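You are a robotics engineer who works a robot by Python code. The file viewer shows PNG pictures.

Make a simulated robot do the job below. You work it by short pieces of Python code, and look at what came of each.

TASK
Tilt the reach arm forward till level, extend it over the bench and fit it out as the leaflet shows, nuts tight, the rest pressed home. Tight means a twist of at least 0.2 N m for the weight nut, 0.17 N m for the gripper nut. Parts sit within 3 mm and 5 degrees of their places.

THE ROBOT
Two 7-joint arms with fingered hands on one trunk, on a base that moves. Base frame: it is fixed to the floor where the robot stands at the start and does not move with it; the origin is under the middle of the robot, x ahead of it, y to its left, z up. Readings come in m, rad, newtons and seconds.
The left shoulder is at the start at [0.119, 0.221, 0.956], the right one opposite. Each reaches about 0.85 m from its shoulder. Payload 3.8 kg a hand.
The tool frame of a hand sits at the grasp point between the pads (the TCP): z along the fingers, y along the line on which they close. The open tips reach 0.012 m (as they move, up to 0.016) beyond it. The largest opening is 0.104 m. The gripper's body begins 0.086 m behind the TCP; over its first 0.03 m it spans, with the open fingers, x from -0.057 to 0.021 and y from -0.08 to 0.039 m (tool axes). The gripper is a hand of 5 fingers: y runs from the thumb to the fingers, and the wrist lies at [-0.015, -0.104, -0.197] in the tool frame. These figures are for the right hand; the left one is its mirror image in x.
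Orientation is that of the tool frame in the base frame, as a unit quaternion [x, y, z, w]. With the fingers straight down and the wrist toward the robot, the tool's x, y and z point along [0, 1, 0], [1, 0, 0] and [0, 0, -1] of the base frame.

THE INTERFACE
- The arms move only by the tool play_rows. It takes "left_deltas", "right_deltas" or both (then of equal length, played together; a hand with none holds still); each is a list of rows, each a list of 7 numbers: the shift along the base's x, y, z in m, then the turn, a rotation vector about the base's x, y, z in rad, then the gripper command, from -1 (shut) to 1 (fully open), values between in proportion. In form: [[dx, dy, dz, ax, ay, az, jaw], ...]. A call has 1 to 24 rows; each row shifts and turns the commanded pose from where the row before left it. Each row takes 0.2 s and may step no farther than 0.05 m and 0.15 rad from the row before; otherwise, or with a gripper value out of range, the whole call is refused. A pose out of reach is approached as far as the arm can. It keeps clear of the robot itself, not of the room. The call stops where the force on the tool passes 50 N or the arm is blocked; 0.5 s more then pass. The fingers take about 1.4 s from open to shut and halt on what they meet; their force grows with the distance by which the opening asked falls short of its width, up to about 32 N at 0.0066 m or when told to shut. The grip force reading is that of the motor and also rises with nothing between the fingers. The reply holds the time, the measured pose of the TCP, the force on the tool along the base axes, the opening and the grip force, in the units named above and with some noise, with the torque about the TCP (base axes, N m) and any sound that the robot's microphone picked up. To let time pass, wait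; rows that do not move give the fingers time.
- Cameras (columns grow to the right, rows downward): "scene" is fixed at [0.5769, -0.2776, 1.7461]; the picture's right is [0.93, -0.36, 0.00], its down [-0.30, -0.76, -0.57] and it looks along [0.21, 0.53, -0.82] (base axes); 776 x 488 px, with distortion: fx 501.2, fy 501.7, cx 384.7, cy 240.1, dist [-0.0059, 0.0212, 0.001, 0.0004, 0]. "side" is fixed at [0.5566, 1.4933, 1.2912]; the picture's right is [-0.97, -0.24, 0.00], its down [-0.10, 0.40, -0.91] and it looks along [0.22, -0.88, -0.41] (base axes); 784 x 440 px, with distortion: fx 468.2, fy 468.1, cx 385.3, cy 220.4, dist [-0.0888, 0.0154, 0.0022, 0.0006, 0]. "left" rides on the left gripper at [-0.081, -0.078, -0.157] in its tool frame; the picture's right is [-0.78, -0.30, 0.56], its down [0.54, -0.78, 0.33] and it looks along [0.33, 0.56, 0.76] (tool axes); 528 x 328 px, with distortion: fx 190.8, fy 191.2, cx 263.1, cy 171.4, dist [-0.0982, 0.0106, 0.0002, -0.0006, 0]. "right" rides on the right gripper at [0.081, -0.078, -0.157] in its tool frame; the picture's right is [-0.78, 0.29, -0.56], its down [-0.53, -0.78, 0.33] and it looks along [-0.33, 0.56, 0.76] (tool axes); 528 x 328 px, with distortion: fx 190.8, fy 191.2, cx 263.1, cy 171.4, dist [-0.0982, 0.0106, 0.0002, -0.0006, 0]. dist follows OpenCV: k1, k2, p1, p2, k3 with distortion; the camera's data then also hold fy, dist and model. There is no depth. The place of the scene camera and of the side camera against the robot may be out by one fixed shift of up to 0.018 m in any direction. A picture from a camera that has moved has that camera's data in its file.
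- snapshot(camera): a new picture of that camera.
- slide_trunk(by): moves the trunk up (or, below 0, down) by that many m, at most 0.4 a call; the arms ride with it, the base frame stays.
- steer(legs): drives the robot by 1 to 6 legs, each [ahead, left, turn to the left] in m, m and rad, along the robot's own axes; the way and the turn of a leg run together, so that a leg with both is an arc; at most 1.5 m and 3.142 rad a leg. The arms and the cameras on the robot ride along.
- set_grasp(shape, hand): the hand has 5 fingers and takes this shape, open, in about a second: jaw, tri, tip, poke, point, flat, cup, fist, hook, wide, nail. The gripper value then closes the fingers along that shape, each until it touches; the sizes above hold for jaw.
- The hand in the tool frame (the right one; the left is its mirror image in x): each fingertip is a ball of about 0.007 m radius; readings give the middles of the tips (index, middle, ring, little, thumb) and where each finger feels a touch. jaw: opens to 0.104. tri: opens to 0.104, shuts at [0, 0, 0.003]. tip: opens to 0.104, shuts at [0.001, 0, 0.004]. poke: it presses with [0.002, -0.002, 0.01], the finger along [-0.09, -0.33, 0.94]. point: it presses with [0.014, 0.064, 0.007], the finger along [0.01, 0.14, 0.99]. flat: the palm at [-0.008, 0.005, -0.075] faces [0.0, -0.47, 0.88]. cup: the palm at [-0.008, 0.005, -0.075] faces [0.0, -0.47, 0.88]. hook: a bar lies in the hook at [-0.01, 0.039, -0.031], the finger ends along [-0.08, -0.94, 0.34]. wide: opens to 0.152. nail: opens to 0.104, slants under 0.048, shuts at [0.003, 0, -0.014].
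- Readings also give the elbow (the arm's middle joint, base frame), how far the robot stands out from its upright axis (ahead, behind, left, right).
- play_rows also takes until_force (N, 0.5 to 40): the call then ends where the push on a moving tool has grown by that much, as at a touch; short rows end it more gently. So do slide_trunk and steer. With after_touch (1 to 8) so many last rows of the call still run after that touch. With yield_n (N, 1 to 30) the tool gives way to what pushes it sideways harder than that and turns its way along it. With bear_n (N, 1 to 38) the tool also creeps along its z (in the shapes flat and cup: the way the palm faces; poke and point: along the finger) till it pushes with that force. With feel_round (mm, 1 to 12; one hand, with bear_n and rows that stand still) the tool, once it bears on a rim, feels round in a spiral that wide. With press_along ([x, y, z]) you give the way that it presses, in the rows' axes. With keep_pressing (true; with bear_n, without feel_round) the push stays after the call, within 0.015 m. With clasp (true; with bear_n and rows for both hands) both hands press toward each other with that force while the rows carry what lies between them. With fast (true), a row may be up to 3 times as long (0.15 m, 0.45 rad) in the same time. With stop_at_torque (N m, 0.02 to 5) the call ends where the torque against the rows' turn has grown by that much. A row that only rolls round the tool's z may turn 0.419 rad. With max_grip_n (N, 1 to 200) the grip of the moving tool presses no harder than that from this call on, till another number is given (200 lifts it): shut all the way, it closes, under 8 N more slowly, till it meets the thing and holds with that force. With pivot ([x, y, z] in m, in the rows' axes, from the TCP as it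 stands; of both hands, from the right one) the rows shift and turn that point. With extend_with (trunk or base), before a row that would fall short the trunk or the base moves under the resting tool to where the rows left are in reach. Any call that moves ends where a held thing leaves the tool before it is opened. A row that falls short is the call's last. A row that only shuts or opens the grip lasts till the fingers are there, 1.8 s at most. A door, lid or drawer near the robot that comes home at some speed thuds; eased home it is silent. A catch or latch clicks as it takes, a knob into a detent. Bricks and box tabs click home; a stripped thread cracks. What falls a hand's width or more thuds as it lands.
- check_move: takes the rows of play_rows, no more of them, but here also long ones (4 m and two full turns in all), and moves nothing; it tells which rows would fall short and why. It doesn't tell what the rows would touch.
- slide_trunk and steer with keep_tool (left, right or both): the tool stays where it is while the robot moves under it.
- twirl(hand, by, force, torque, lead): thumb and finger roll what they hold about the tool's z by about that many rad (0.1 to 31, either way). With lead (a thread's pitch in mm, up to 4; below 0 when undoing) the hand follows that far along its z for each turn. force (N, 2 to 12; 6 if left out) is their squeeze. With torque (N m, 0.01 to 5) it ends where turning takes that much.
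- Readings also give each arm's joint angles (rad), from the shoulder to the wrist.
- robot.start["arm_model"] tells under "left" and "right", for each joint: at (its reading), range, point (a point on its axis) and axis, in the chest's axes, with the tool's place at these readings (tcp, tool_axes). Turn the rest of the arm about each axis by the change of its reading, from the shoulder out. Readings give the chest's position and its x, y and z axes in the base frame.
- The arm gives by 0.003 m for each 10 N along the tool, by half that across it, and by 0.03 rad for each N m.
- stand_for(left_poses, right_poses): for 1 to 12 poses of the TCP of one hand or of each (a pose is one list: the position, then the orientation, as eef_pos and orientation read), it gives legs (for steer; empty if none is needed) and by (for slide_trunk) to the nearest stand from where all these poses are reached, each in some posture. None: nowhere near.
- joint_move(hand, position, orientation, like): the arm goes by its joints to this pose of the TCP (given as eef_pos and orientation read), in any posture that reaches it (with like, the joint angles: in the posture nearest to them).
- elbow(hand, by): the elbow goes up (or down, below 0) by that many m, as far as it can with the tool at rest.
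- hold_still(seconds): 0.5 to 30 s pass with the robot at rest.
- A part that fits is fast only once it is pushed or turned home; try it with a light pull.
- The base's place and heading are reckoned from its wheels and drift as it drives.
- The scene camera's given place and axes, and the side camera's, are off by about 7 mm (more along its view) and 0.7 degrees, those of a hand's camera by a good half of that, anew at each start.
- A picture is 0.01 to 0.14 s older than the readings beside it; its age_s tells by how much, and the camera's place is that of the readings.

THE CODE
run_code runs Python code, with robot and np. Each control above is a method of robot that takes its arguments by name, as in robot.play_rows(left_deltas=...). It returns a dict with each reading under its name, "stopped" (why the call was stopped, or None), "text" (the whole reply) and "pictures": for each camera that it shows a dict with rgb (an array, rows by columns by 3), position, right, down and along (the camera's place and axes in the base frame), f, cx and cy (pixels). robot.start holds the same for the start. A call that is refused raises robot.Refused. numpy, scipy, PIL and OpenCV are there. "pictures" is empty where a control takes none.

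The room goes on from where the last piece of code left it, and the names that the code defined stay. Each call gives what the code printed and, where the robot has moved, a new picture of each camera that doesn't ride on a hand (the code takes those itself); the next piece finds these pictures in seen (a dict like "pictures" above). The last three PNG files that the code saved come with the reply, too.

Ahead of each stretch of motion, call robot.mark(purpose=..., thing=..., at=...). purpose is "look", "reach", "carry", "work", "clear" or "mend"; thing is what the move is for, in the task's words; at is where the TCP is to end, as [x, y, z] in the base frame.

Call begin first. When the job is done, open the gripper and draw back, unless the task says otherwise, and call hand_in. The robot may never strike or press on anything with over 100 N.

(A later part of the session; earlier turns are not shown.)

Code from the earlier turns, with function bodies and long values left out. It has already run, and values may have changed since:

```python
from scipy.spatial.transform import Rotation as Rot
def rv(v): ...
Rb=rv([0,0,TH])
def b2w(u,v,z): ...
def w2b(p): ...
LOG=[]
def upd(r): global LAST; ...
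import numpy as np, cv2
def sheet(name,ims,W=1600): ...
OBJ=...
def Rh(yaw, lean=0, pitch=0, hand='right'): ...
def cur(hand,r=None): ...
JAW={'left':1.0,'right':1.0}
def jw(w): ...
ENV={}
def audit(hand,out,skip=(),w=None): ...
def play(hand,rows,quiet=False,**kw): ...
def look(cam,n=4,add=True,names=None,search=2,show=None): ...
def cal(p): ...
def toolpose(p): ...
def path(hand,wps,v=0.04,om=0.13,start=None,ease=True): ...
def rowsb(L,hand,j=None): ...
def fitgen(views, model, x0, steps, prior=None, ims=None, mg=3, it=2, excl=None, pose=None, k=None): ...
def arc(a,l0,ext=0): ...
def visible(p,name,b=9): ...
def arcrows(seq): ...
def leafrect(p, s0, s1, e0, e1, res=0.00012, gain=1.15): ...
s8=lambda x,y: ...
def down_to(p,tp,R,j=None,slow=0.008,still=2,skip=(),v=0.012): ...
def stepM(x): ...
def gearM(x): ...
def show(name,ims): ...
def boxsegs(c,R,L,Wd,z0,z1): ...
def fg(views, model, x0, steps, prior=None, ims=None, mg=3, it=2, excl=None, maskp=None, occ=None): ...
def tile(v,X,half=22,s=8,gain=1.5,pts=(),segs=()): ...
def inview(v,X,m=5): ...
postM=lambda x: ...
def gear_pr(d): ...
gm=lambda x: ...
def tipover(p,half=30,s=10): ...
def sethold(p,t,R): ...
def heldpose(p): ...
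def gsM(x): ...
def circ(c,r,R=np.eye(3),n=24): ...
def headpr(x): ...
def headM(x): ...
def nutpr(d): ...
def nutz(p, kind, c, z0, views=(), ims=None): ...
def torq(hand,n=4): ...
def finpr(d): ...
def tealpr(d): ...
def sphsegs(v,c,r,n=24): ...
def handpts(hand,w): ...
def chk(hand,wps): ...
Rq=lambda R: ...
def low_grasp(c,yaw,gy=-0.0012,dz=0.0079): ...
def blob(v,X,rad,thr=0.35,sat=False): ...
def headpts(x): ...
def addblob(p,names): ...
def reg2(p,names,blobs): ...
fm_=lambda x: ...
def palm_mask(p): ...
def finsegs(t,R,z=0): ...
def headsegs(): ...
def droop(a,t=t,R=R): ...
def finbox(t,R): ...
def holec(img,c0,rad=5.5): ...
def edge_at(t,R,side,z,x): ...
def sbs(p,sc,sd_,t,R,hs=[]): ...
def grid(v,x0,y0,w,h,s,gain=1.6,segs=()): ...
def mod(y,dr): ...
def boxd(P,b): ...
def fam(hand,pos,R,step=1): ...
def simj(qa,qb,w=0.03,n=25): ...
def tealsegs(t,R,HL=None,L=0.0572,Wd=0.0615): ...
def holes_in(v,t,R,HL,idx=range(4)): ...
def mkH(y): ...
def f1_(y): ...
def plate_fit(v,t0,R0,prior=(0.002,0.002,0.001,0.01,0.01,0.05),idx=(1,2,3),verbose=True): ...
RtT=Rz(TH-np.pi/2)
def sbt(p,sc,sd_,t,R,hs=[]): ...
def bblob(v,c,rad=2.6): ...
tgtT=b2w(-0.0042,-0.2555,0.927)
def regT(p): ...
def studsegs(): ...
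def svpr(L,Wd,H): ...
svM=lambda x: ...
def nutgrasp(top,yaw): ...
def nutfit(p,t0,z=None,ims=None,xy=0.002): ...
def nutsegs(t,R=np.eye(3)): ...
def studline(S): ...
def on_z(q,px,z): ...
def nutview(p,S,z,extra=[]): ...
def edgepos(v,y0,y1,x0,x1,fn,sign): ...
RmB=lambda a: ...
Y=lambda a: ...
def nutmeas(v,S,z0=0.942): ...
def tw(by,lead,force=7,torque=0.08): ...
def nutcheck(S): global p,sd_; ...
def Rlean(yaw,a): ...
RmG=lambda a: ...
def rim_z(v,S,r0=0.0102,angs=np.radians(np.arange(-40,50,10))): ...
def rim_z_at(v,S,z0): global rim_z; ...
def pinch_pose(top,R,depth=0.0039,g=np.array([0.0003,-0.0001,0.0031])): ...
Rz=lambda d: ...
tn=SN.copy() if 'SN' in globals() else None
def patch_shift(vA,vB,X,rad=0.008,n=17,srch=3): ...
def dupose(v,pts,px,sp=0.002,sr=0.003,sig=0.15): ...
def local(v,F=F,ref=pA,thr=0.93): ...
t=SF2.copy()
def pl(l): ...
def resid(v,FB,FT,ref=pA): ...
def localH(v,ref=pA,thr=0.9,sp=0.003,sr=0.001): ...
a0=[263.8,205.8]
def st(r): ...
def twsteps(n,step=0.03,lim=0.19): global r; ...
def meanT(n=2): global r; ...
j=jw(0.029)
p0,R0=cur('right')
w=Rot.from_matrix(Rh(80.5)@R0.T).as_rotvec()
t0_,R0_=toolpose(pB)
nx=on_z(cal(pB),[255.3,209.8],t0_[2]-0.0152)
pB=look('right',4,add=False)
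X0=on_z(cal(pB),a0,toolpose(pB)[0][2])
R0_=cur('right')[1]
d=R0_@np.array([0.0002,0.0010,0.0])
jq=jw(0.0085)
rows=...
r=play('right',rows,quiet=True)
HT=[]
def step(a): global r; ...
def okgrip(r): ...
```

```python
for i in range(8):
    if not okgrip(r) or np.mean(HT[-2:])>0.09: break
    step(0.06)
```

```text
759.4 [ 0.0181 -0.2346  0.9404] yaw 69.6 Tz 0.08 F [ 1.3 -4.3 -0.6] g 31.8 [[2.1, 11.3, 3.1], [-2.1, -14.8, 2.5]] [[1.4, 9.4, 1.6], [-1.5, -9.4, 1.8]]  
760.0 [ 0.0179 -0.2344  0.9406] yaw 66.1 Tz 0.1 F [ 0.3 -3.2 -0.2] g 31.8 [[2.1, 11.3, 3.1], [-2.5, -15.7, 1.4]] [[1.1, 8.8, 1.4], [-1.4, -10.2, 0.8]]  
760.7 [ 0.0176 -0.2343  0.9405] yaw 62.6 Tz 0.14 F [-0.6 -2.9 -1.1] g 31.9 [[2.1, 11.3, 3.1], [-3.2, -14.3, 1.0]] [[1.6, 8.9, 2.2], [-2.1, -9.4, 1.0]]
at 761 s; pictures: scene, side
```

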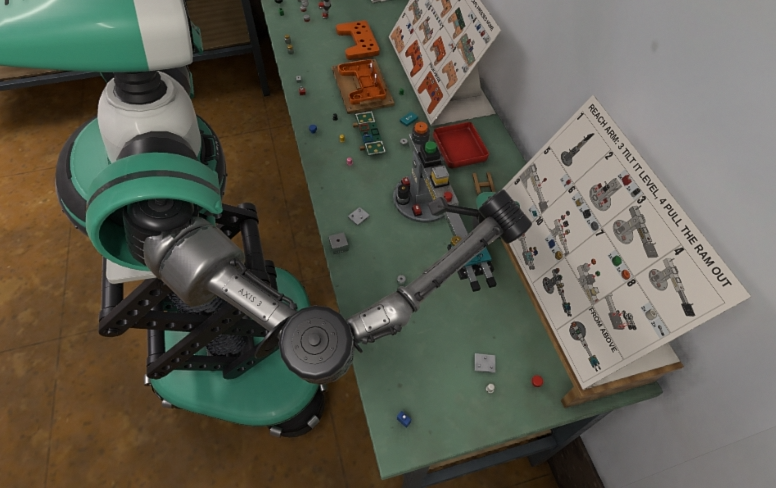

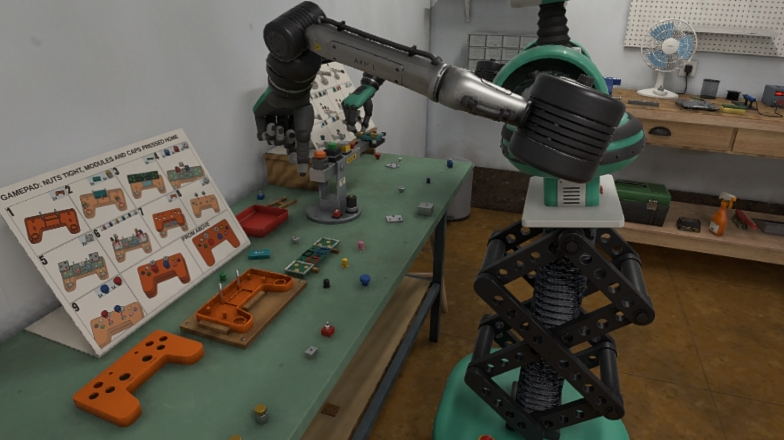

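```python
def okgrip(r):
    tips=np.array(r['right_fingertips'])*1e3; Fx=(np.array(r['right_wrist_force'])@cur('right')[1])[0]
    return not r['stopped'] and tips[4,1]<-11 and -6<tips[4,0]<2.0 and abs(Fx)<4.5
step(0.035); T=[HT[-1]]+(meanT(2) if okgrip(r) else []); print('mean',np.mean(T))
```

```text
761.2 [ 0.0178 -0.2343  0.9404] yaw 61.0 Tz 0.18 F [-0.9 -3.4  0.3] g 32.0 [[2.1, 11.3, 3.1], [-3.2, -14.3, 1.0]] [[0.4, 9.5, 2.2], [-2.0, -10.0, 1.4]]  
761.5 [ 0.0179 -0.2343  0.9404] yaw 61.0 Tz 0.16 F [-1.1 -3.4 -0.8] g 31.7 [[2.1, 11.3, 3.1], [-1.7, -15.3, 2.0]] [[0.8, 8.8, 2.2], [-0.4, -11.0, 1.5]]  
761.9 [ 0.018  -0.2343  0.9404] yaw 61.0 Tz 0.2 F [-2.4 -2.5 -0.6] g 32.1 [[2.1, 11.3, 3.1], [-1.7, -15.3, 2.0]] [[1.6, 9.0, 2.1], [-0.9, -11.4, 2.1]]  
mean 0.18000000000000002
at 762 s; pictures: scene, side
```

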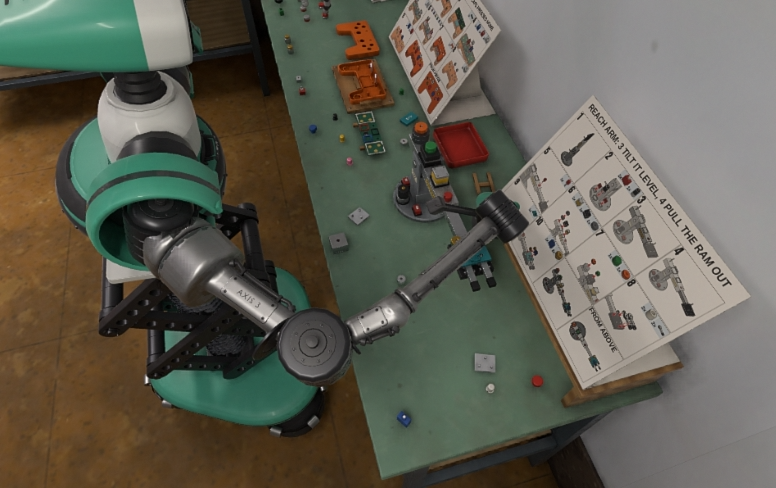

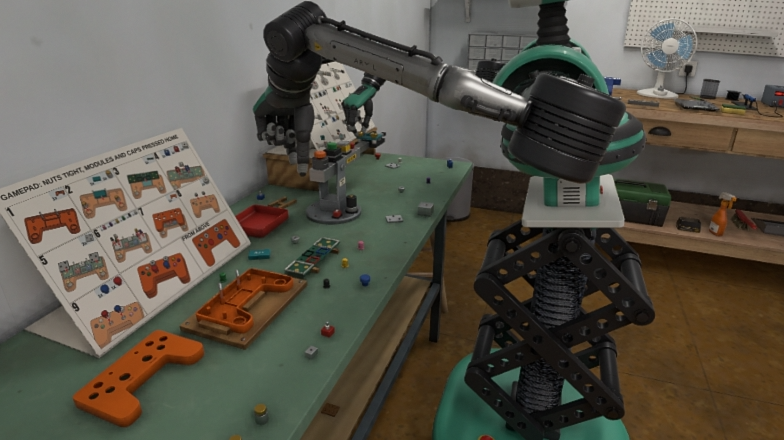

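```python
step(0.022); T=[HT[-1]]+(meanT(2) if okgrip(r) else []); print('mean',np.mean(T))
```

```text
762.5 [ 0.0183 -0.2346  0.9405] yaw 59.7 Tz 0.18 F [-2.5 -2.  -0.8] g 31.8 [[2.1, 11.3, 3.1], [-1.0, -14.9, 2.4]] [[0.6, 8.8, 2.1], [-0.2, -11.0, 2.5]]  
762.7 [ 0.0185 -0.2347  0.9404] yaw 59.8 Tz 0.17 F [-1.9 -0.9 -1.2] g 31.8 [[2.1, 11.3, 3.1], [-1.0, -14.9, 2.4]] [[1.5, 9.7, 2.0], [-0.3, -10.5, 2.2]]  
763.2 [ 0.0185 -0.2348  0.9404] yaw 59.8 Tz 0.18 F [-2.2 -2.  -1.5] g 32.0 [[2.7, 12.6, 2.3], [-0.2, -15.7, 2.1]] [[1.7, 8.3, 1.9], [0.9, -11.1, 2.0]]  
mean 0.17666666666666667
at 763 s; pictures: scene, side
```

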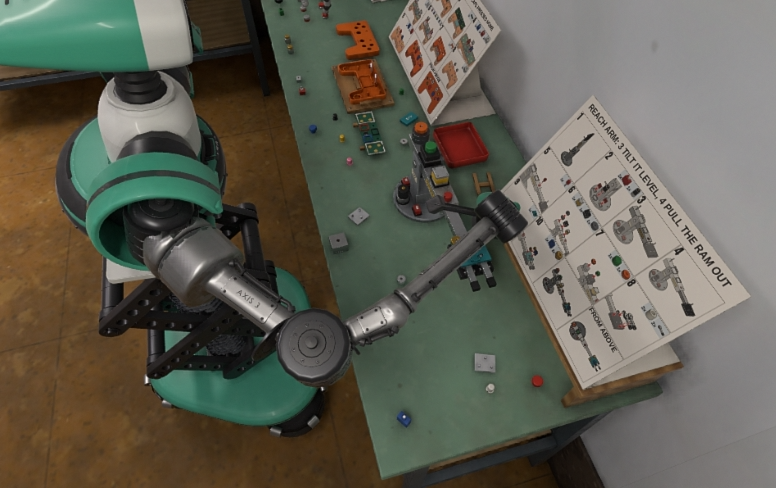

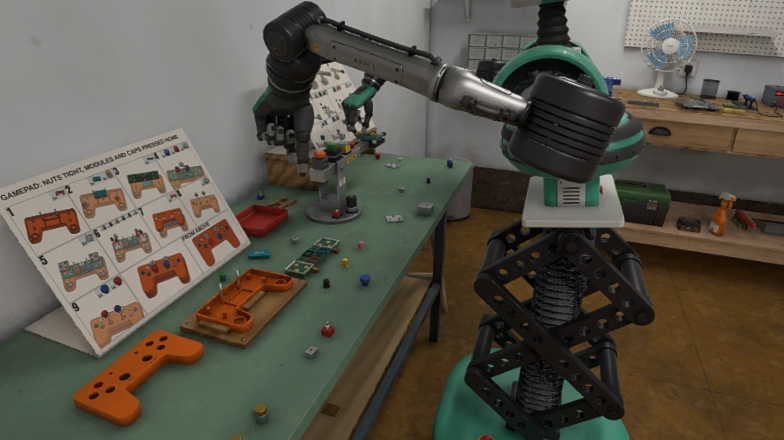

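```python
R0_=cur('right')[1]; d=R0_@np.array([-0.0016,0.0010,0.0])
r=play('right',[[float(d[0]),float(d[1]),0,0,0,0,jq],[0,0,0,0,0,0,jq]],quiet=True); st(r)
```

```text
right t 764.3 STOP stopped in row 2 (right hand): the held thing left the tool; the commanded pose is now the | b [ 0.0214 -0.2223  0.9394] yaw 59.9 z [-0.002  0.002 -1.   ] F [ 3.5  6.8 -0.6]  T [ 0.01 -0.02 -0.02] w 0.0143 g 32.0 tips [[2.9, 1.1, -1.0], [12.1, 15.5, -10.0]] elb [-0.32 -0.44  1.09] q [ 1.43  0.98 -1.15  1.47  1.76 -1.19 -0.64]
   > right_touch: [[0.0029, 0.0002, -0.0031], -, -, -, -]
764.3 [ 0.0214 -0.2223  0.9394] yaw 59.9 Tz -0.02 F [0.4 7.6 0.6] g 32.0 [[2.9, 1.1, -1.0], [12.1, 15.5, -10.0]] [[2.9, 0.2, -3.1], None] stopped in row 2 (right hand): the held thing left the tool; the commanded pose is now the measured one
at 764 s; pictures: scene, side
```

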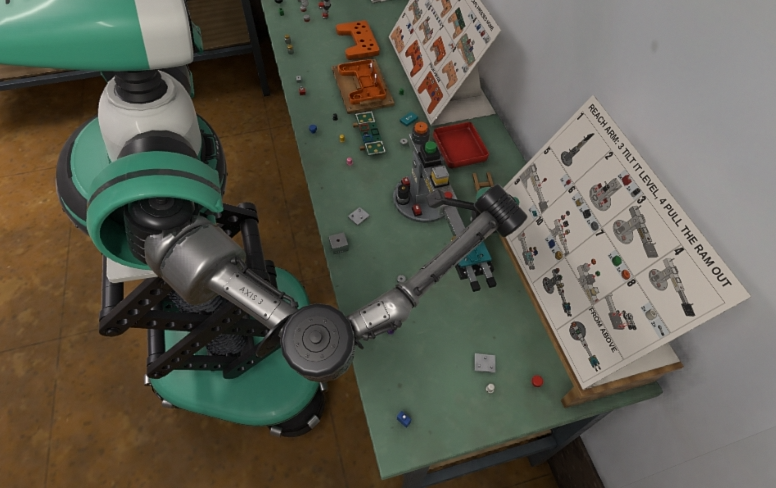

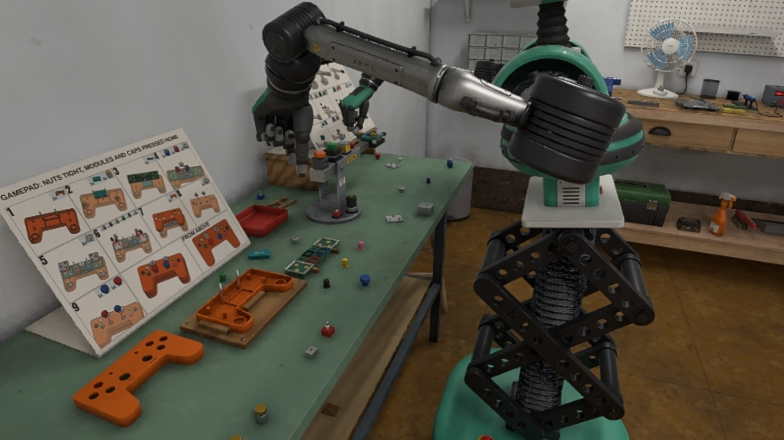

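```python
print(OBJ['servo']['p'],np.round(w2b(OBJ['servo']['p']),4))
pl_,Rl_=cur('left'); y=Rl_[:,1]@Rb; print(np.round(w2b(pl_),3),np.degrees(np.arctan2(y[1],y[0])),JAW)
ENV_keys=list(ENV); print(ENV['nutN'] if isinstance(ENV,dict) else None, ENV['tower'], ENV['shelf'])
jl=jw(0.029)
wpsL=[(b2w(-0.12,0.15,1.06),Rh(-35),jl),(b2w(-0.04,-0.12,1.04),Rh(-58),jl),(b2w(0.0187,-0.2352,0.985),Rh(-66),jl),(b2w(0.0187,-0.2352,0.957),Rh(-66),jl,0.015)]
rowsL,outL=path('left',wpsL,0.045,0.13); print(len(rowsL)); audit('left',outL)
```

```text
[ 0.7113 -0.0591  0.8014] [-0.2051 -0.4901  0.8014]
[-0.159  0.424  1.06 ] -45.02107015451406 {'left': -0.19230769230769218, 'right': -0.8365384615384615}
(-0.0372, -0.0166, -0.245, -0.2244, 0.92, 0.9412) (-0.0315, 0.0245, -0.0161, 0.0219, 0.77, 0.929) (0.095, 0.3, -0.565, -0.12, 0.77, 0.88)
19
rows 19 clear [('studF', 14.3), ('tealp', 19.0), ('nutN', 23.0), ('f1g2', 24.5)] ik [0.61, 0.37, 0.33, 0.59, 0.67, 0.14, -1.0, -1.0]
at 764 s; pictures: none, as the robot has not moved
```

```python
def pose7(P,R): return [float(v_) for v_ in np.r_[P,Rot.from_matrix(R).as_quat()]]
for yaw in(-45,-66,-90,-110):
    for nm,P in(('F',b2w(0.0187,-0.2352,0.941)),('N',b2w(-0.0272,-0.2348,0.941))):
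        s=robot.stand_for(left_poses=[pose7(P,Rh(yaw))]); print(yaw,nm,s['text'].replace('\n',' | ')[:160])
print(robot.check_move(left_deltas=rowsL)['text'][:900])
```

```text
-45 F legs: [[0.0, -0.075, 0.0], [0.0, 0.0, -0.262]] | by: 0.0
-45 N legs: [[0.0, -0.075, 0.0]] | by: -0.1
-66 F legs: [[0.0, -0.075, 0.0], [0.0, 0.0, -0.262]] | by: -0.1
-66 N legs: [[0.0, -0.15, 0.0]] | by: 0.0
-90 F legs: [[0.0, -0.075, 0.0], [0.0, 0.0, -0.524]] | by: 0.0
-90 N legs: [[0.0, 0.0, -0.524]] | by: 0.0
-110 F legs: [[0.0, -0.15, 0.0], [0.0, 0.0, -0.524]] | by: 0.0
-110 N legs: [[0.0, -0.075, 0.0], [0.0, 0.0, -0.524]] | by: 0.0
every row is in reach
left fingertips at the last pose, as now bent (base frame): [[0.968, 0.143, 0.955], [0.966, 0.176, 1.006], [0.981, 0.184, 1.014], [0.992, 0.188, 1.021], [0.951, 0.197, 0.956]]
at 764 s; pictures: scene, side
```

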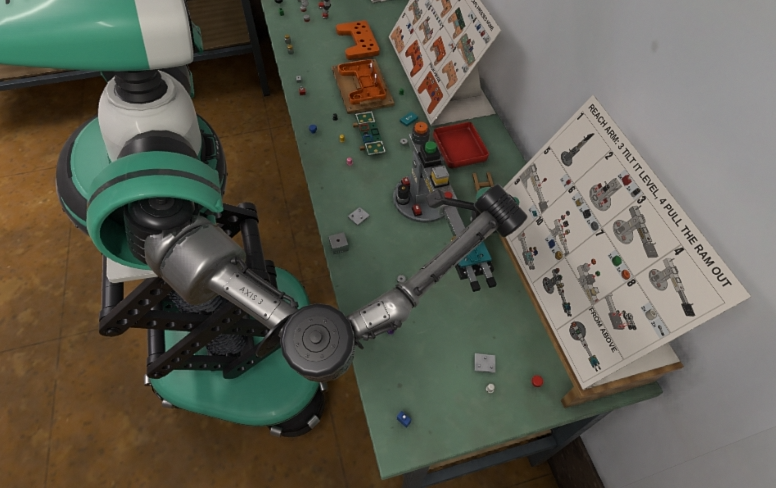

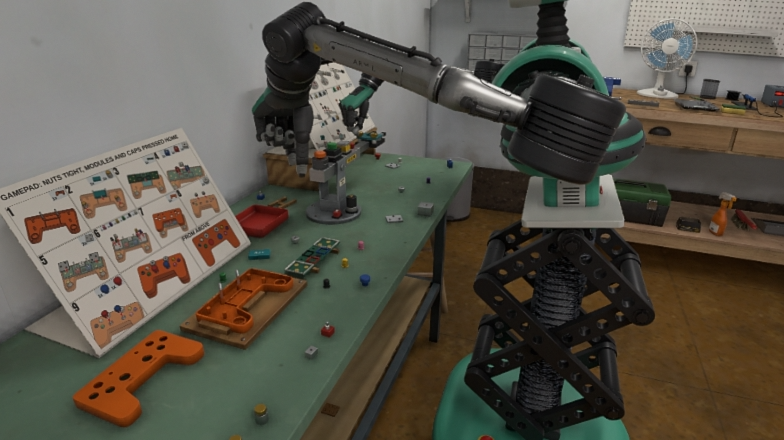

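```python
robot.mark(purpose='mend',thing='second brass gripper nut',at=[float(v_) for v_ in b2w(0.0195,-0.2355,0.956)])
j=jw(0.029)
p0,R0=cur('right'); w=Rot.from_matrix(Rh(83)@R0.T).as_rotvec()
rows=rowsb([(0.0005,0.001,0.004),(0,0,0.008)],'right',jq)
for a,dz in((0.2,0.004),(0.3,0.001),(0.3,0),(0.2,0)): rows.append([float(v_) for v_ in np.r_[Rb@np.array([-0.0015*a,-0.0105*a,dz]),w*a,j]])
rows+=[[0,0,0,0,0,0,j]]*2
r=play('right',rows)
pB=look('right',4,add=False)
sheet('a.png',[tile(pB,t,26,14,1.8,segs=nutsegs(t)),tile(pB,t,26,14,1.8)])
print(np.round(w2b(toolpose(pB)[0]),4))
```

```text
right t 766.2  | b [ 0.0212 -0.2366  0.9582] yaw 82.7 z [ 0.     0.006 -1.   ] F [ 0.1 -0.5  0.3] Fm [-0.  -0.5  0.2] T [-0.    0.01  0.01] w 0.0286 g 0.1 tips [[0.1, 22.5, 3.4], [0.0, -21.7, 3.1]] elb [-0.3  -0.41  1.09] q [ 1.47  0.85 -1.09  1.21  1.89 -1.48 -1.1 ]
[ 0.0219 -0.2368  0.9591]
at 766 s; pictures: scene, side, a.png
```

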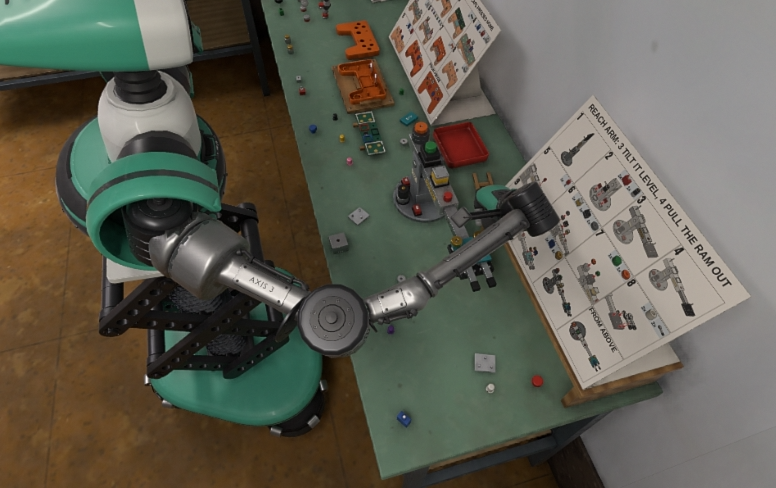

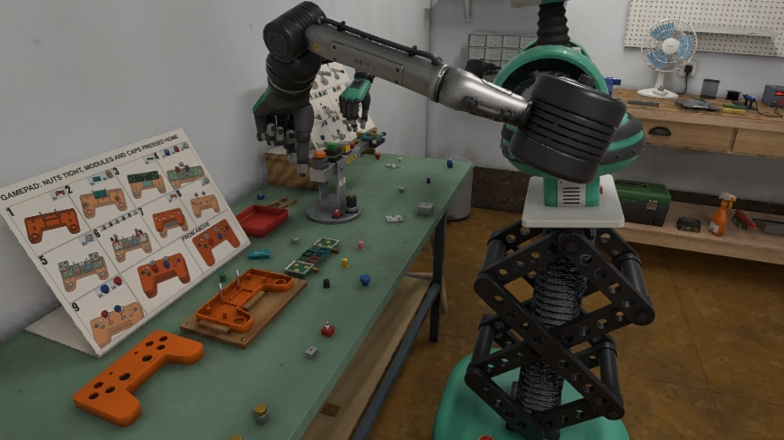

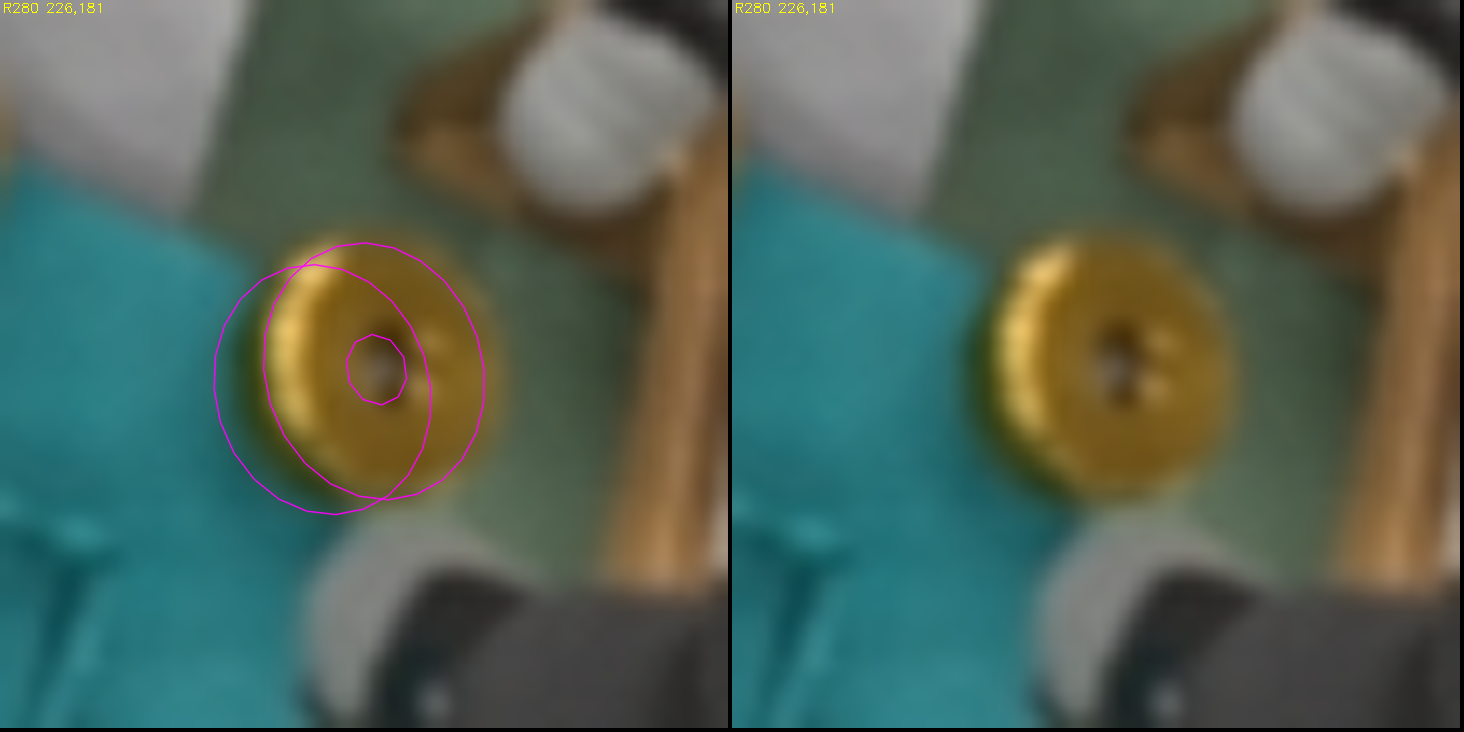

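```python
t0_,R0_=toolpose(pB); nx=on_z(cal(pB),[253.2,206.8],t0_[2]-0.0175); print(np.round(R0_.T@(nx-t0_)*1e3,1))
d=nx-R0_@np.array([0.0016,0.0,0])-t0_; d[2]=-0.0174; print(np.round(Rb.T@d*1e3,1))
rows=[[float(v_) for v_ in np.r_[d[0]*a,d[1]*a,d[2]*b,0,0,0,j]] for a,b in[(0.6,0.2),(0.4,0.3),(0,0.3),(0,0.2)]]+[[0,0,0,0,0,0,j]]*2
r=play('right',rows)
pB=look('right',4,add=False)
X0=on_z(cal(pB),a0,toolpose(pB)[0][2]); print(np.round(w2b(toolpose(pB)[0]),4), np.round(toolpose(pB)[1].T@(X0-toolpose(pB)[0])*1e3,1))
sheet('a.png',[tile(pB,X0,24,15,1.8,segs=nutsegs(X0)),tile(pB,X0,24,15,1.8)])
```

```text
[ 2.8  1.3 17.5]
[ -1.    1.6 -17.4]
right t 767.5  | b [ 0.0184 -0.2358  0.9406] yaw 82.7 z [ 0.     0.006 -1.   ] F [ 0.3 -0.3  2.6] Fm [ 0.2 -0.6  1.4] T [-0.12  0.02  0.  ] w 0.0291 g 0.0 tips [[0.1, 22.5, 3.4], [0.0, -21.7, 3.1]] elb [-0.3  -0.41  1.09] q [ 1.43  0.85 -1.09  1.22  1.89 -1.46 -1.12]
[ 0.0213 -0.2357  0.9404] [-0.1  0.5  0. ]
at 768 s; pictures: scene, side, a.png
```

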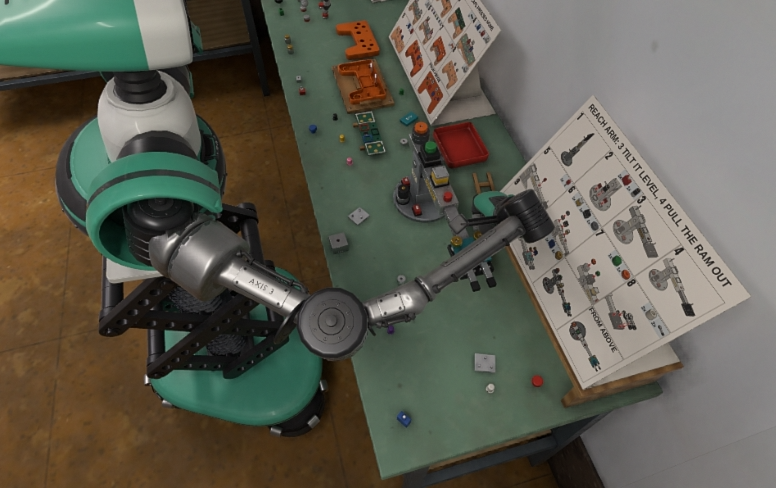

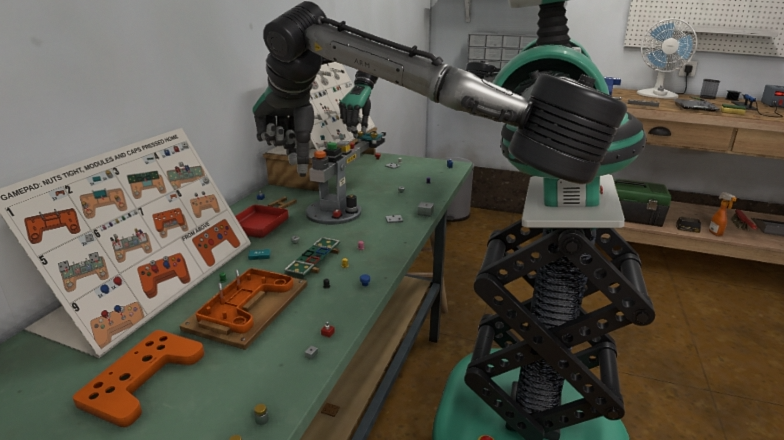

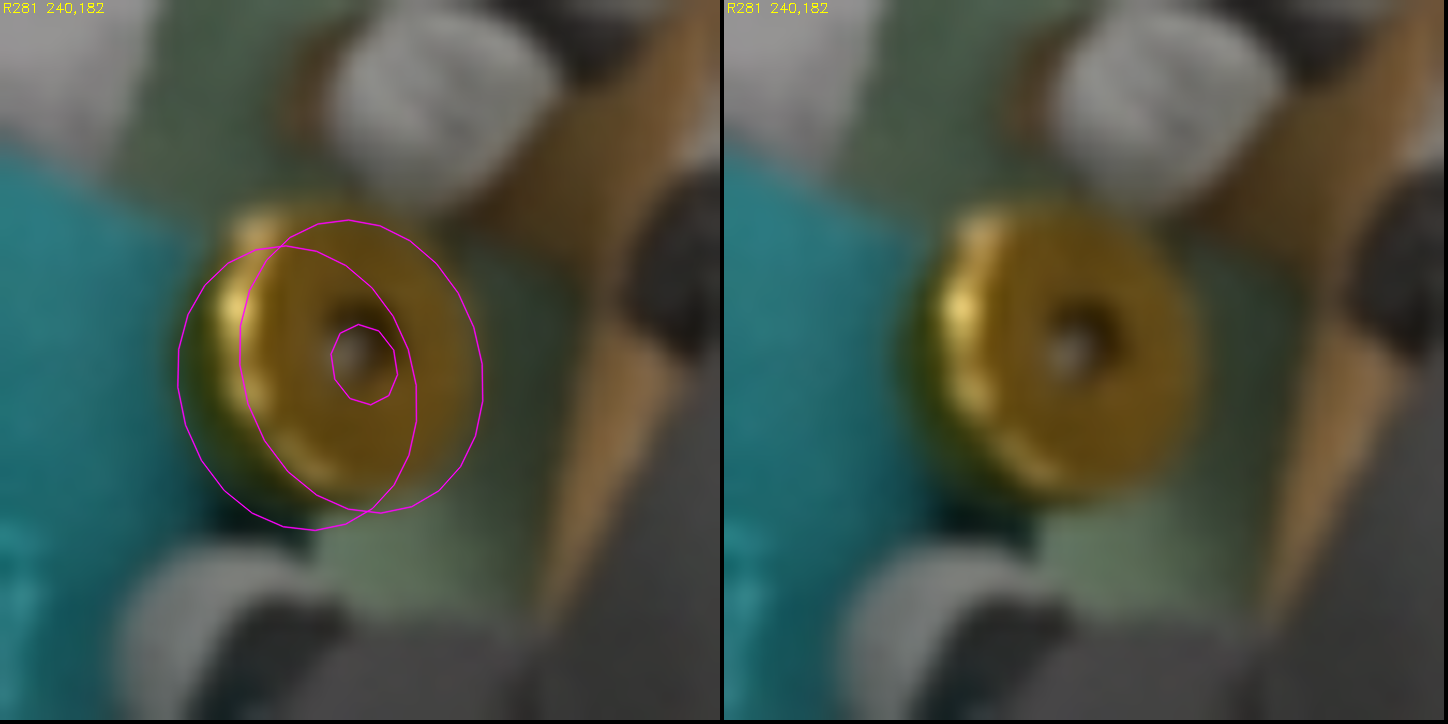

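```python
robot.mark(purpose='work',thing='second brass gripper nut',at=[float(v_) for v_ in cur('right')[0]])
def grip_twist(pre,target=0.215,cap=24.0):
    global r
    R0_=cur('right')[1]; d0=R0_@np.array(pre); d=R0_@np.array([-0.0006,0.0011,0.0])
    rows=[[float(d0[0]),float(d0[1]),float(d0[2]),0,0,0,j]]+[[0,0,0,0,0,0,jw(w_)] for w_ in(0.0245,0.0205,0.0165,0.0125,0.0085)]+[[float(d[0]),float(d[1]),0,0,0,0,jq]]
    r=play('right',rows,quiet=True); tips=st(r); T0=[r['right_ft_torque'][2]]
    if r['stopped'] or tips[4,1]>-11.5 or abs(tips[4,0])>3.5:
        r=play('right',[[0,0,0,0,0,0,jw(0.026)]],quiet=True); st(r); return
    ang=np.radians(min(cap,(target-0.5*T0[0])/0.0102)); 
    ra=robot.play_rows(right_deltas=[[0,0,0,0,0,float(-ang*a),jq] for a in(0.34,0.33,0.22,0.11)])
    if ra['stopped']:
        upd(ra); r=ra; st(r); return
    rb=robot.play_rows(right_deltas=[[0,0,0,0,0,0.1,jw(0.0245)],[0,0,0.0004,0,0,0.05,jw(0.028)]])
    JAW['right']=jw(0.028)
    upd(ra); st(ra); upd(rb); r=rb; st(rb); print('asked',np.degrees(ang))
grip_twist([-0.0003,0.0007,-0.0009])
```

```text
769.7 [ 0.0185 -0.2341  0.9405] yaw 83.0 Tz 0.1 F [ 3.7 -2.4 -0.9] g 31.8 [[1.2, 13.2, 3.1], [-1.8, -14.9, 1.9]] [[0.4, 8.9, 2.6], [-1.5, -10.6, 1.7]]  
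770.8 [ 0.0229 -0.2336  0.9399] yaw 67.0 Tz 0.09 F [-3.9 -3.4 -0.1] g 31.2 [[0.4, 11.6, 1.8], [-3.1, -13.6, 2.4]] [[0.9, 8.1, 1.9], [-1.2, -9.7, 2.4]]  
773.1 [ 0.0226 -0.2316  0.9419] yaw 75.0 Tz 0.04 F [ 0.1 -0.4  0.1] g 0.1 [[-0.5, 21.4, 4.3], [0.1, -21.7, 3.3]] [None, None]  
asked 16.17647058823529
at 773 s; pictures: scene, side
```

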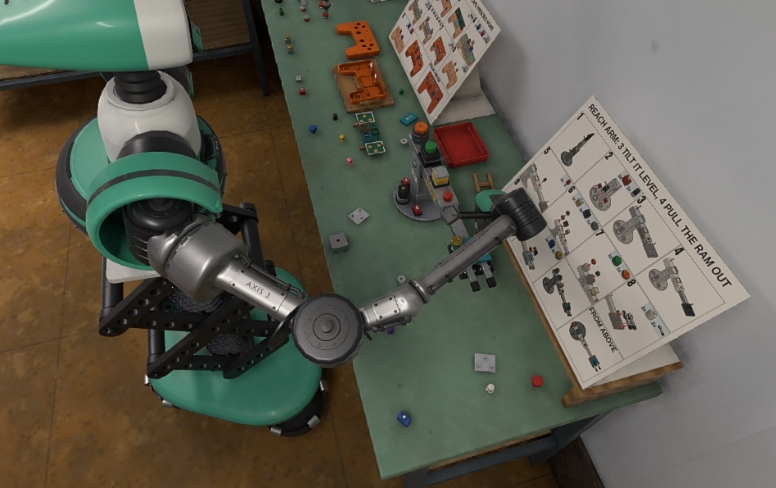

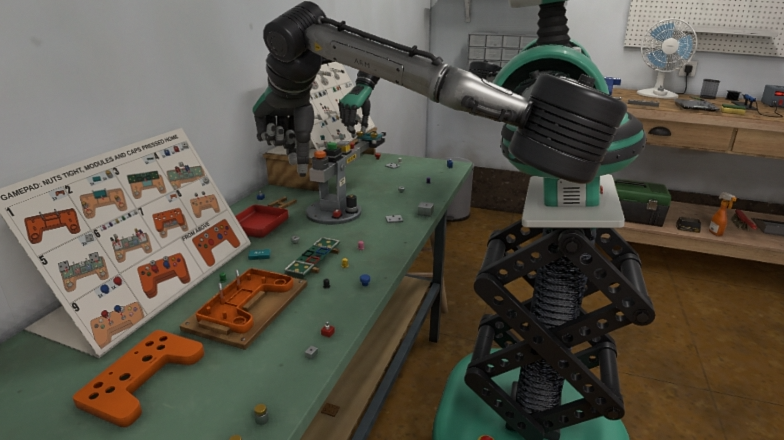

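```python
robot.mark(purpose='mend',thing='second brass gripper nut',at=[float(v_) for v_ in b2w(0.0188,-0.2345,0.9415)])
j=jw(0.028)
pB=look('right',4,add=False)
X0=on_z(cal(pB),a0,toolpose(pB)[0][2]); print(np.round(w2b(toolpose(pB)[0]),4))
sheet('a.png',[tile(pB,X0,24,15,1.8,segs=nutsegs(X0)),tile(pB,X0,24,15,1.8)])
```

```text
[ 0.0224 -0.2334  0.9414]
at 773 s; pictures: a.png
```

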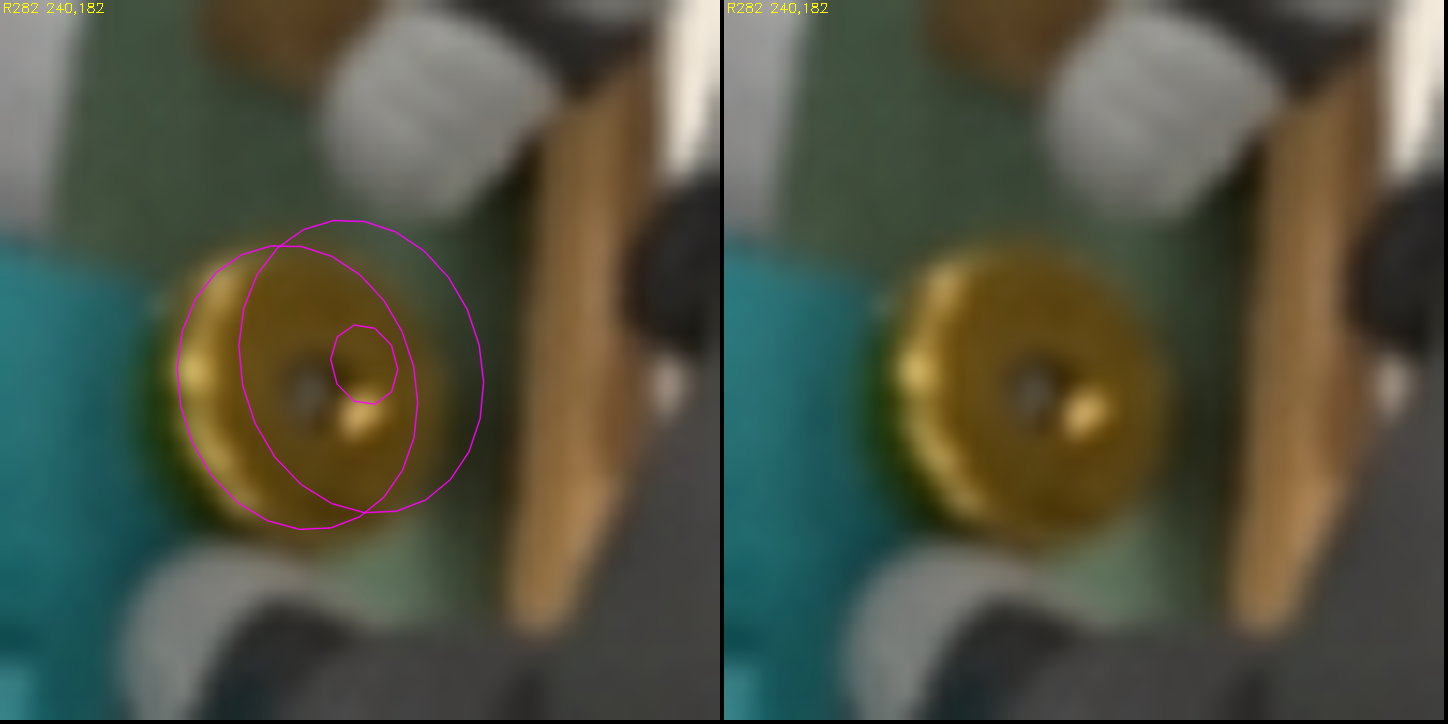

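```python
t0_,R0_=toolpose(pB); nx=on_z(cal(pB),[260.8,207.6],t0_[2]-0.0003); print(np.round(R0_.T@(nx-t0_)*1e3,1))
Rg=Rh(88); d=nx-Rg@np.array([0.0012,0.0004,0])-t0_; d[2]=-0.0002; print(np.round(Rb.T@d*1e3,1))
w=Rot.from_matrix(Rg@R0_.T).as_rotvec()
rows=[[float(v_) for v_ in np.r_[d*a,w*b,j]] for a,b in[(0.5,0.3),(0.4,0.4),(0.1,0.3)]]+[[0,0,0,0,0,0,j]]*2
r=play('right',rows)
pB=look('right',4,add=False)
X0=on_z(cal(pB),a0,toolpose(pB)[0][2]); print(np.round(w2b(toolpose(pB)[0]),4))
sheet('a.png',[tile(pB,X0,24,15,1.8,segs=nutsegs(X0)),tile(pB,X0,24,15,1.8)])
```

```text
[ 2.4 -2.9  0.3]
[-1.9 -2.6 -0.2]
right t 774.8  | b [ 0.0186 -0.2352  0.942 ] yaw 88.3 z [ 0.002  0.    -1.   ] F [ 0.3 -1.1 -0.4] Fm [ 0.1 -0.  -0. ] T [ 0.01 -0.01 -0.05] w 0.0292 g 0.1 tips [[-0.5, 21.4, 4.3], [0.1, -21.7, 3.3]] elb [-0.29 -0.41  1.09] q [ 1.45  0.81 -1.09  1.16  1.9  -1.52 -1.22]
[ 0.0203 -0.2354  0.9409]
at 775 s; pictures: scene, side, a.png
```

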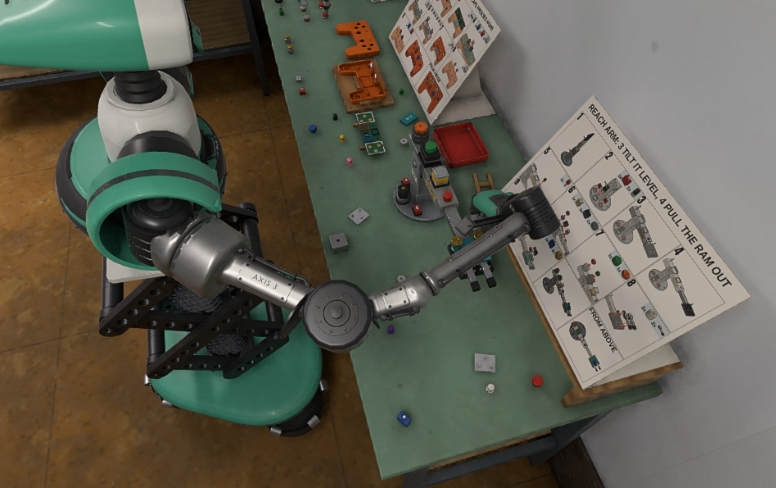

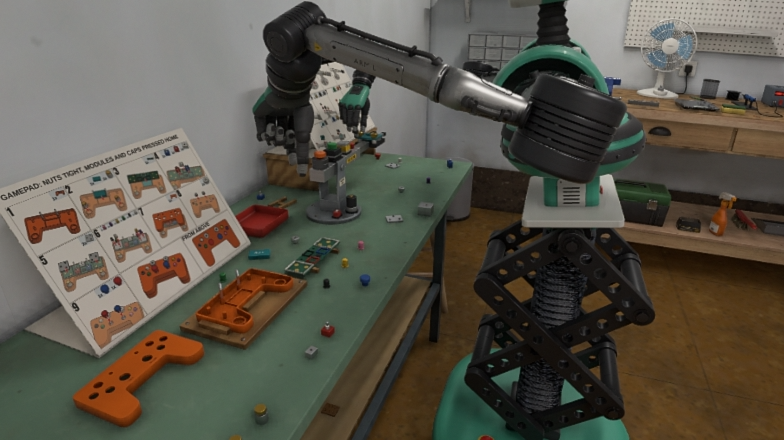

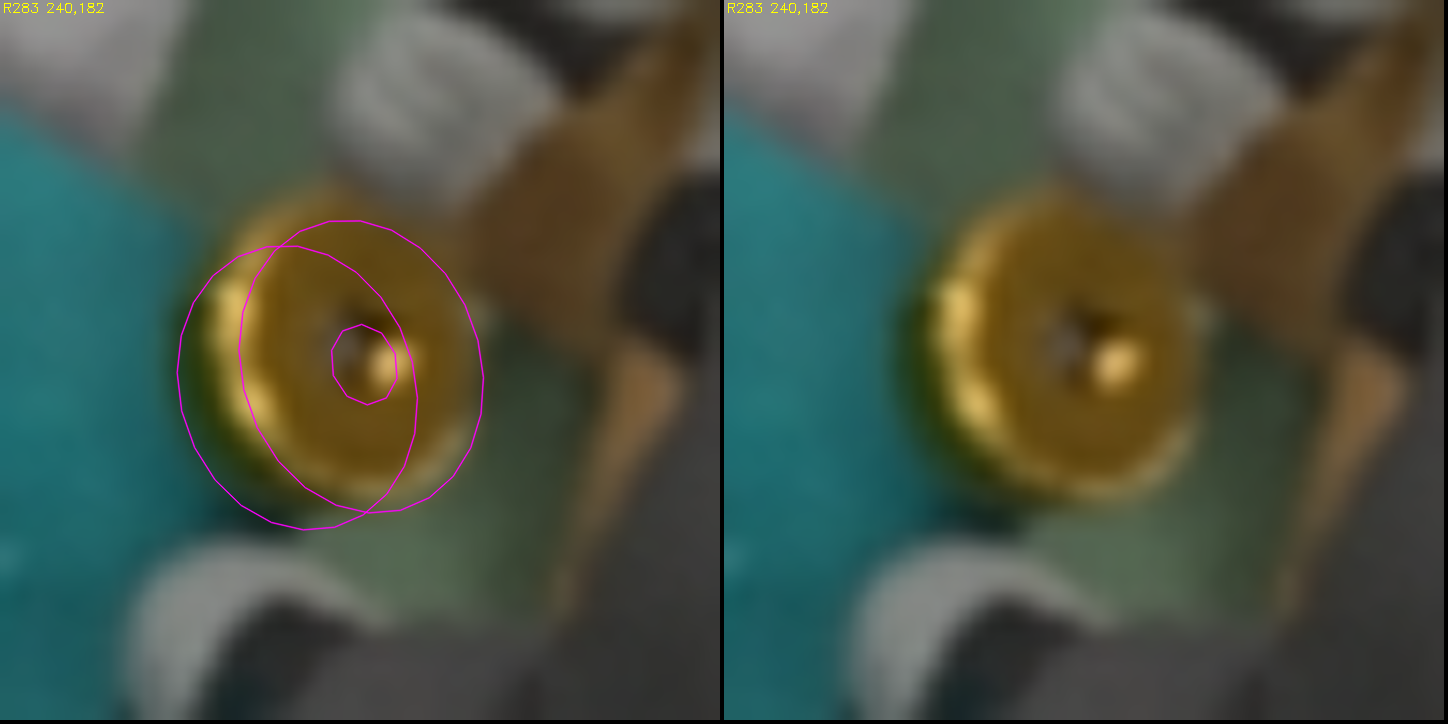

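```python
robot.mark(purpose='work',thing='second brass gripper nut',at=[float(v_) for v_ in cur('right')[0]])
def grip_twist(pre,target=0.205):
    global r
    R0_=cur('right')[1]; d0=R0_@np.array(pre); out=[]
    rows=[[float(d0[0]),float(d0[1]),float(d0[2]),0,0,0,j]]+[[0,0,0,0,0,0,jw(w_)] for w_ in(0.0245,0.0205,0.0165,0.0125,0.0085,0.0085)]
    ra=robot.play_rows(right_deltas=rows); out.append(ra); A=[0.0]; T=[ra['right_ft_torque'][2]]; P0=np.array(ra['right_eef_pos'])
    def good(x):
        tp_=np.array(x['right_fingertips'])*1e3; R=Rot.from_quat(x['right_orientation']).as_matrix()
        return not x['stopped'] and tp_[4,1]<-11.5 and -5<tp_[4,0]<2.5 and abs((np.array(x['right_wrist_force'])@R)[0])<4.2
    for goal in(0.10,0.155,target,target):
        if not good(ra): break
        b=np.mean(np.array(T)-0.0102*np.array(A)); 
        if len(A)>=4 and T[-1]>target-0.015: break
        da=float(np.clip((goal-b)/0.0102-A[-1],1.5,12))
        R=Rot.from_quat(ra['right_orientation']).as_matrix(); Fx=(np.array(ra['right_wrist_force'])@R)[0]
        s=R[:,0]*0.0002*np.sign(Fx)*max(abs(Fx)-0.7,0); n=1 if da<6 else 2
        ra=robot.play_rows(right_deltas=[[float(s[0]/n),float(s[1]/n),0,0,0,float(-np.radians(da)/n),jq]]*n); out.append(ra); A.append(A[-1]+da); T.append(ra['right_ft_torque'][2])
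    if not ra['stopped']:
        rb=robot.play_rows(right_deltas=[[0,0,0,0,0,0.08,jw(0.0245)],[0,0,0.0008,0,0,0.02,jw(0.028)]]); out.append(rb); JAW['right']=jw(0.028)
    else: JAW['right']=jq
    for x_ in out: upd(x_); st(x_)
    r=out[-1]; print(np.round(A,1),T)
grip_twist([0.0,0.0007,0.0])
```

```text
776.8 [ 0.0185 -0.2348  0.9416] yaw 88.3 Tz -0.04 F [ 0.7 -0.1 -0.2] g 32.4 [[1.2, 13.7, 3.7], [-1.3, -14.2, 1.1]] [[1.0, 10.4, 2.7], [-0.1, -10.2, 1.0]]  
777.7 [ 0.019  -0.2352  0.9401] yaw 75.9 Tz 0.02 F [-3.3 -0.9  1. ] g 31.7 [[1.0, 13.0, 2.8], [-1.7, -12.4, 1.0]] [[2.7, 10.6, 2.3], [-1.0, -9.2, 1.1]]  
778.4 [ 0.0195 -0.2354  0.94  ] yaw 65.9 Tz 0.11 F [-2.8  0.7  0.4] g 32.2 [[1.0, 13.0, 2.8], [-3.9, -13.3, 1.1]] [[0.9, 8.8, 3.3], [-1.2, -8.9, 1.3]]  
779.2 [ 0.0297 -0.2359  0.9402] yaw 59.2 Tz -0.08 F [-16.4   8.5  -0.8] g 29.0 [[1.8, 6.4, 1.1], [-1.0, 4.2, -4.9]] [[2.1, 5.0, 1.6], None]  
781.0 [ 0.0188 -0.2359  0.9419] yaw 65.2 Tz 0.03 F [-2.   1.8 -0.2] g 0.0 [[0.2, 22.8, 3.9], [0.1, -23.6, 3.2]] [None, None]  
[ 0.  12.  22.2 28.5] [-0.04, 0.02, 0.11, -0.08]
at 781 s; pictures: scene, side
```

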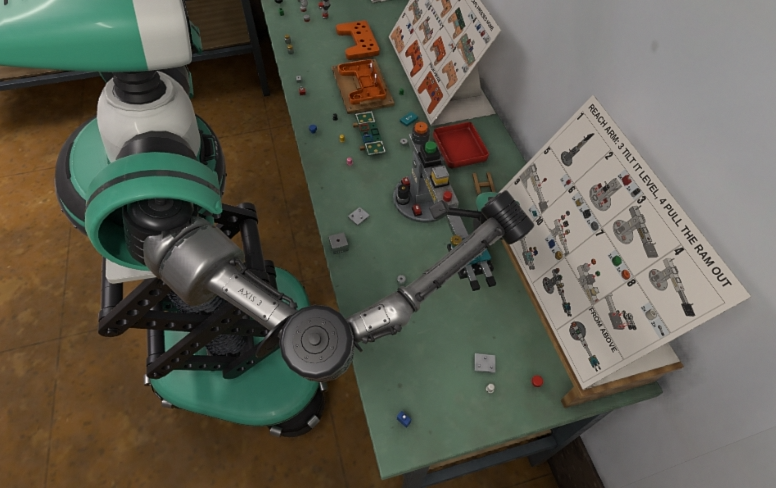

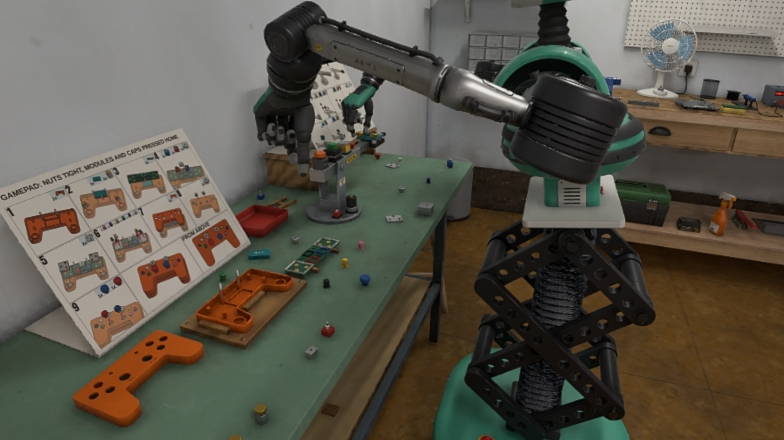

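```python
pB=look('right',4,add=False); sd_=look('side',4,add=False)
X0=on_z(cal(pB),a0,toolpose(pB)[0][2]); print(np.round(w2b(toolpose(pB)[0]),4))
sheet('a.png',[tile(pB,X0,24,15,1.8,segs=nutsegs(X0)),tile(pB,tgtT,60,6,1.8,segs=nutsegs(t)+nutsegs(tn)+tealsegs(tgtT,RtT))])
for l in LOG[-5:]:
    d_=pl(l); print(d_['time_s'],d_['right_gripper_width'],d_.get('heard'))
```

```text
[ 0.0206 -0.2372  0.9413]
776.8 0.0177 None
777.7 0.017 None
778.4 0.0166 None
779.2 0.0133 None
781.0 0.0282 None
at 781 s; pictures: a.png
```

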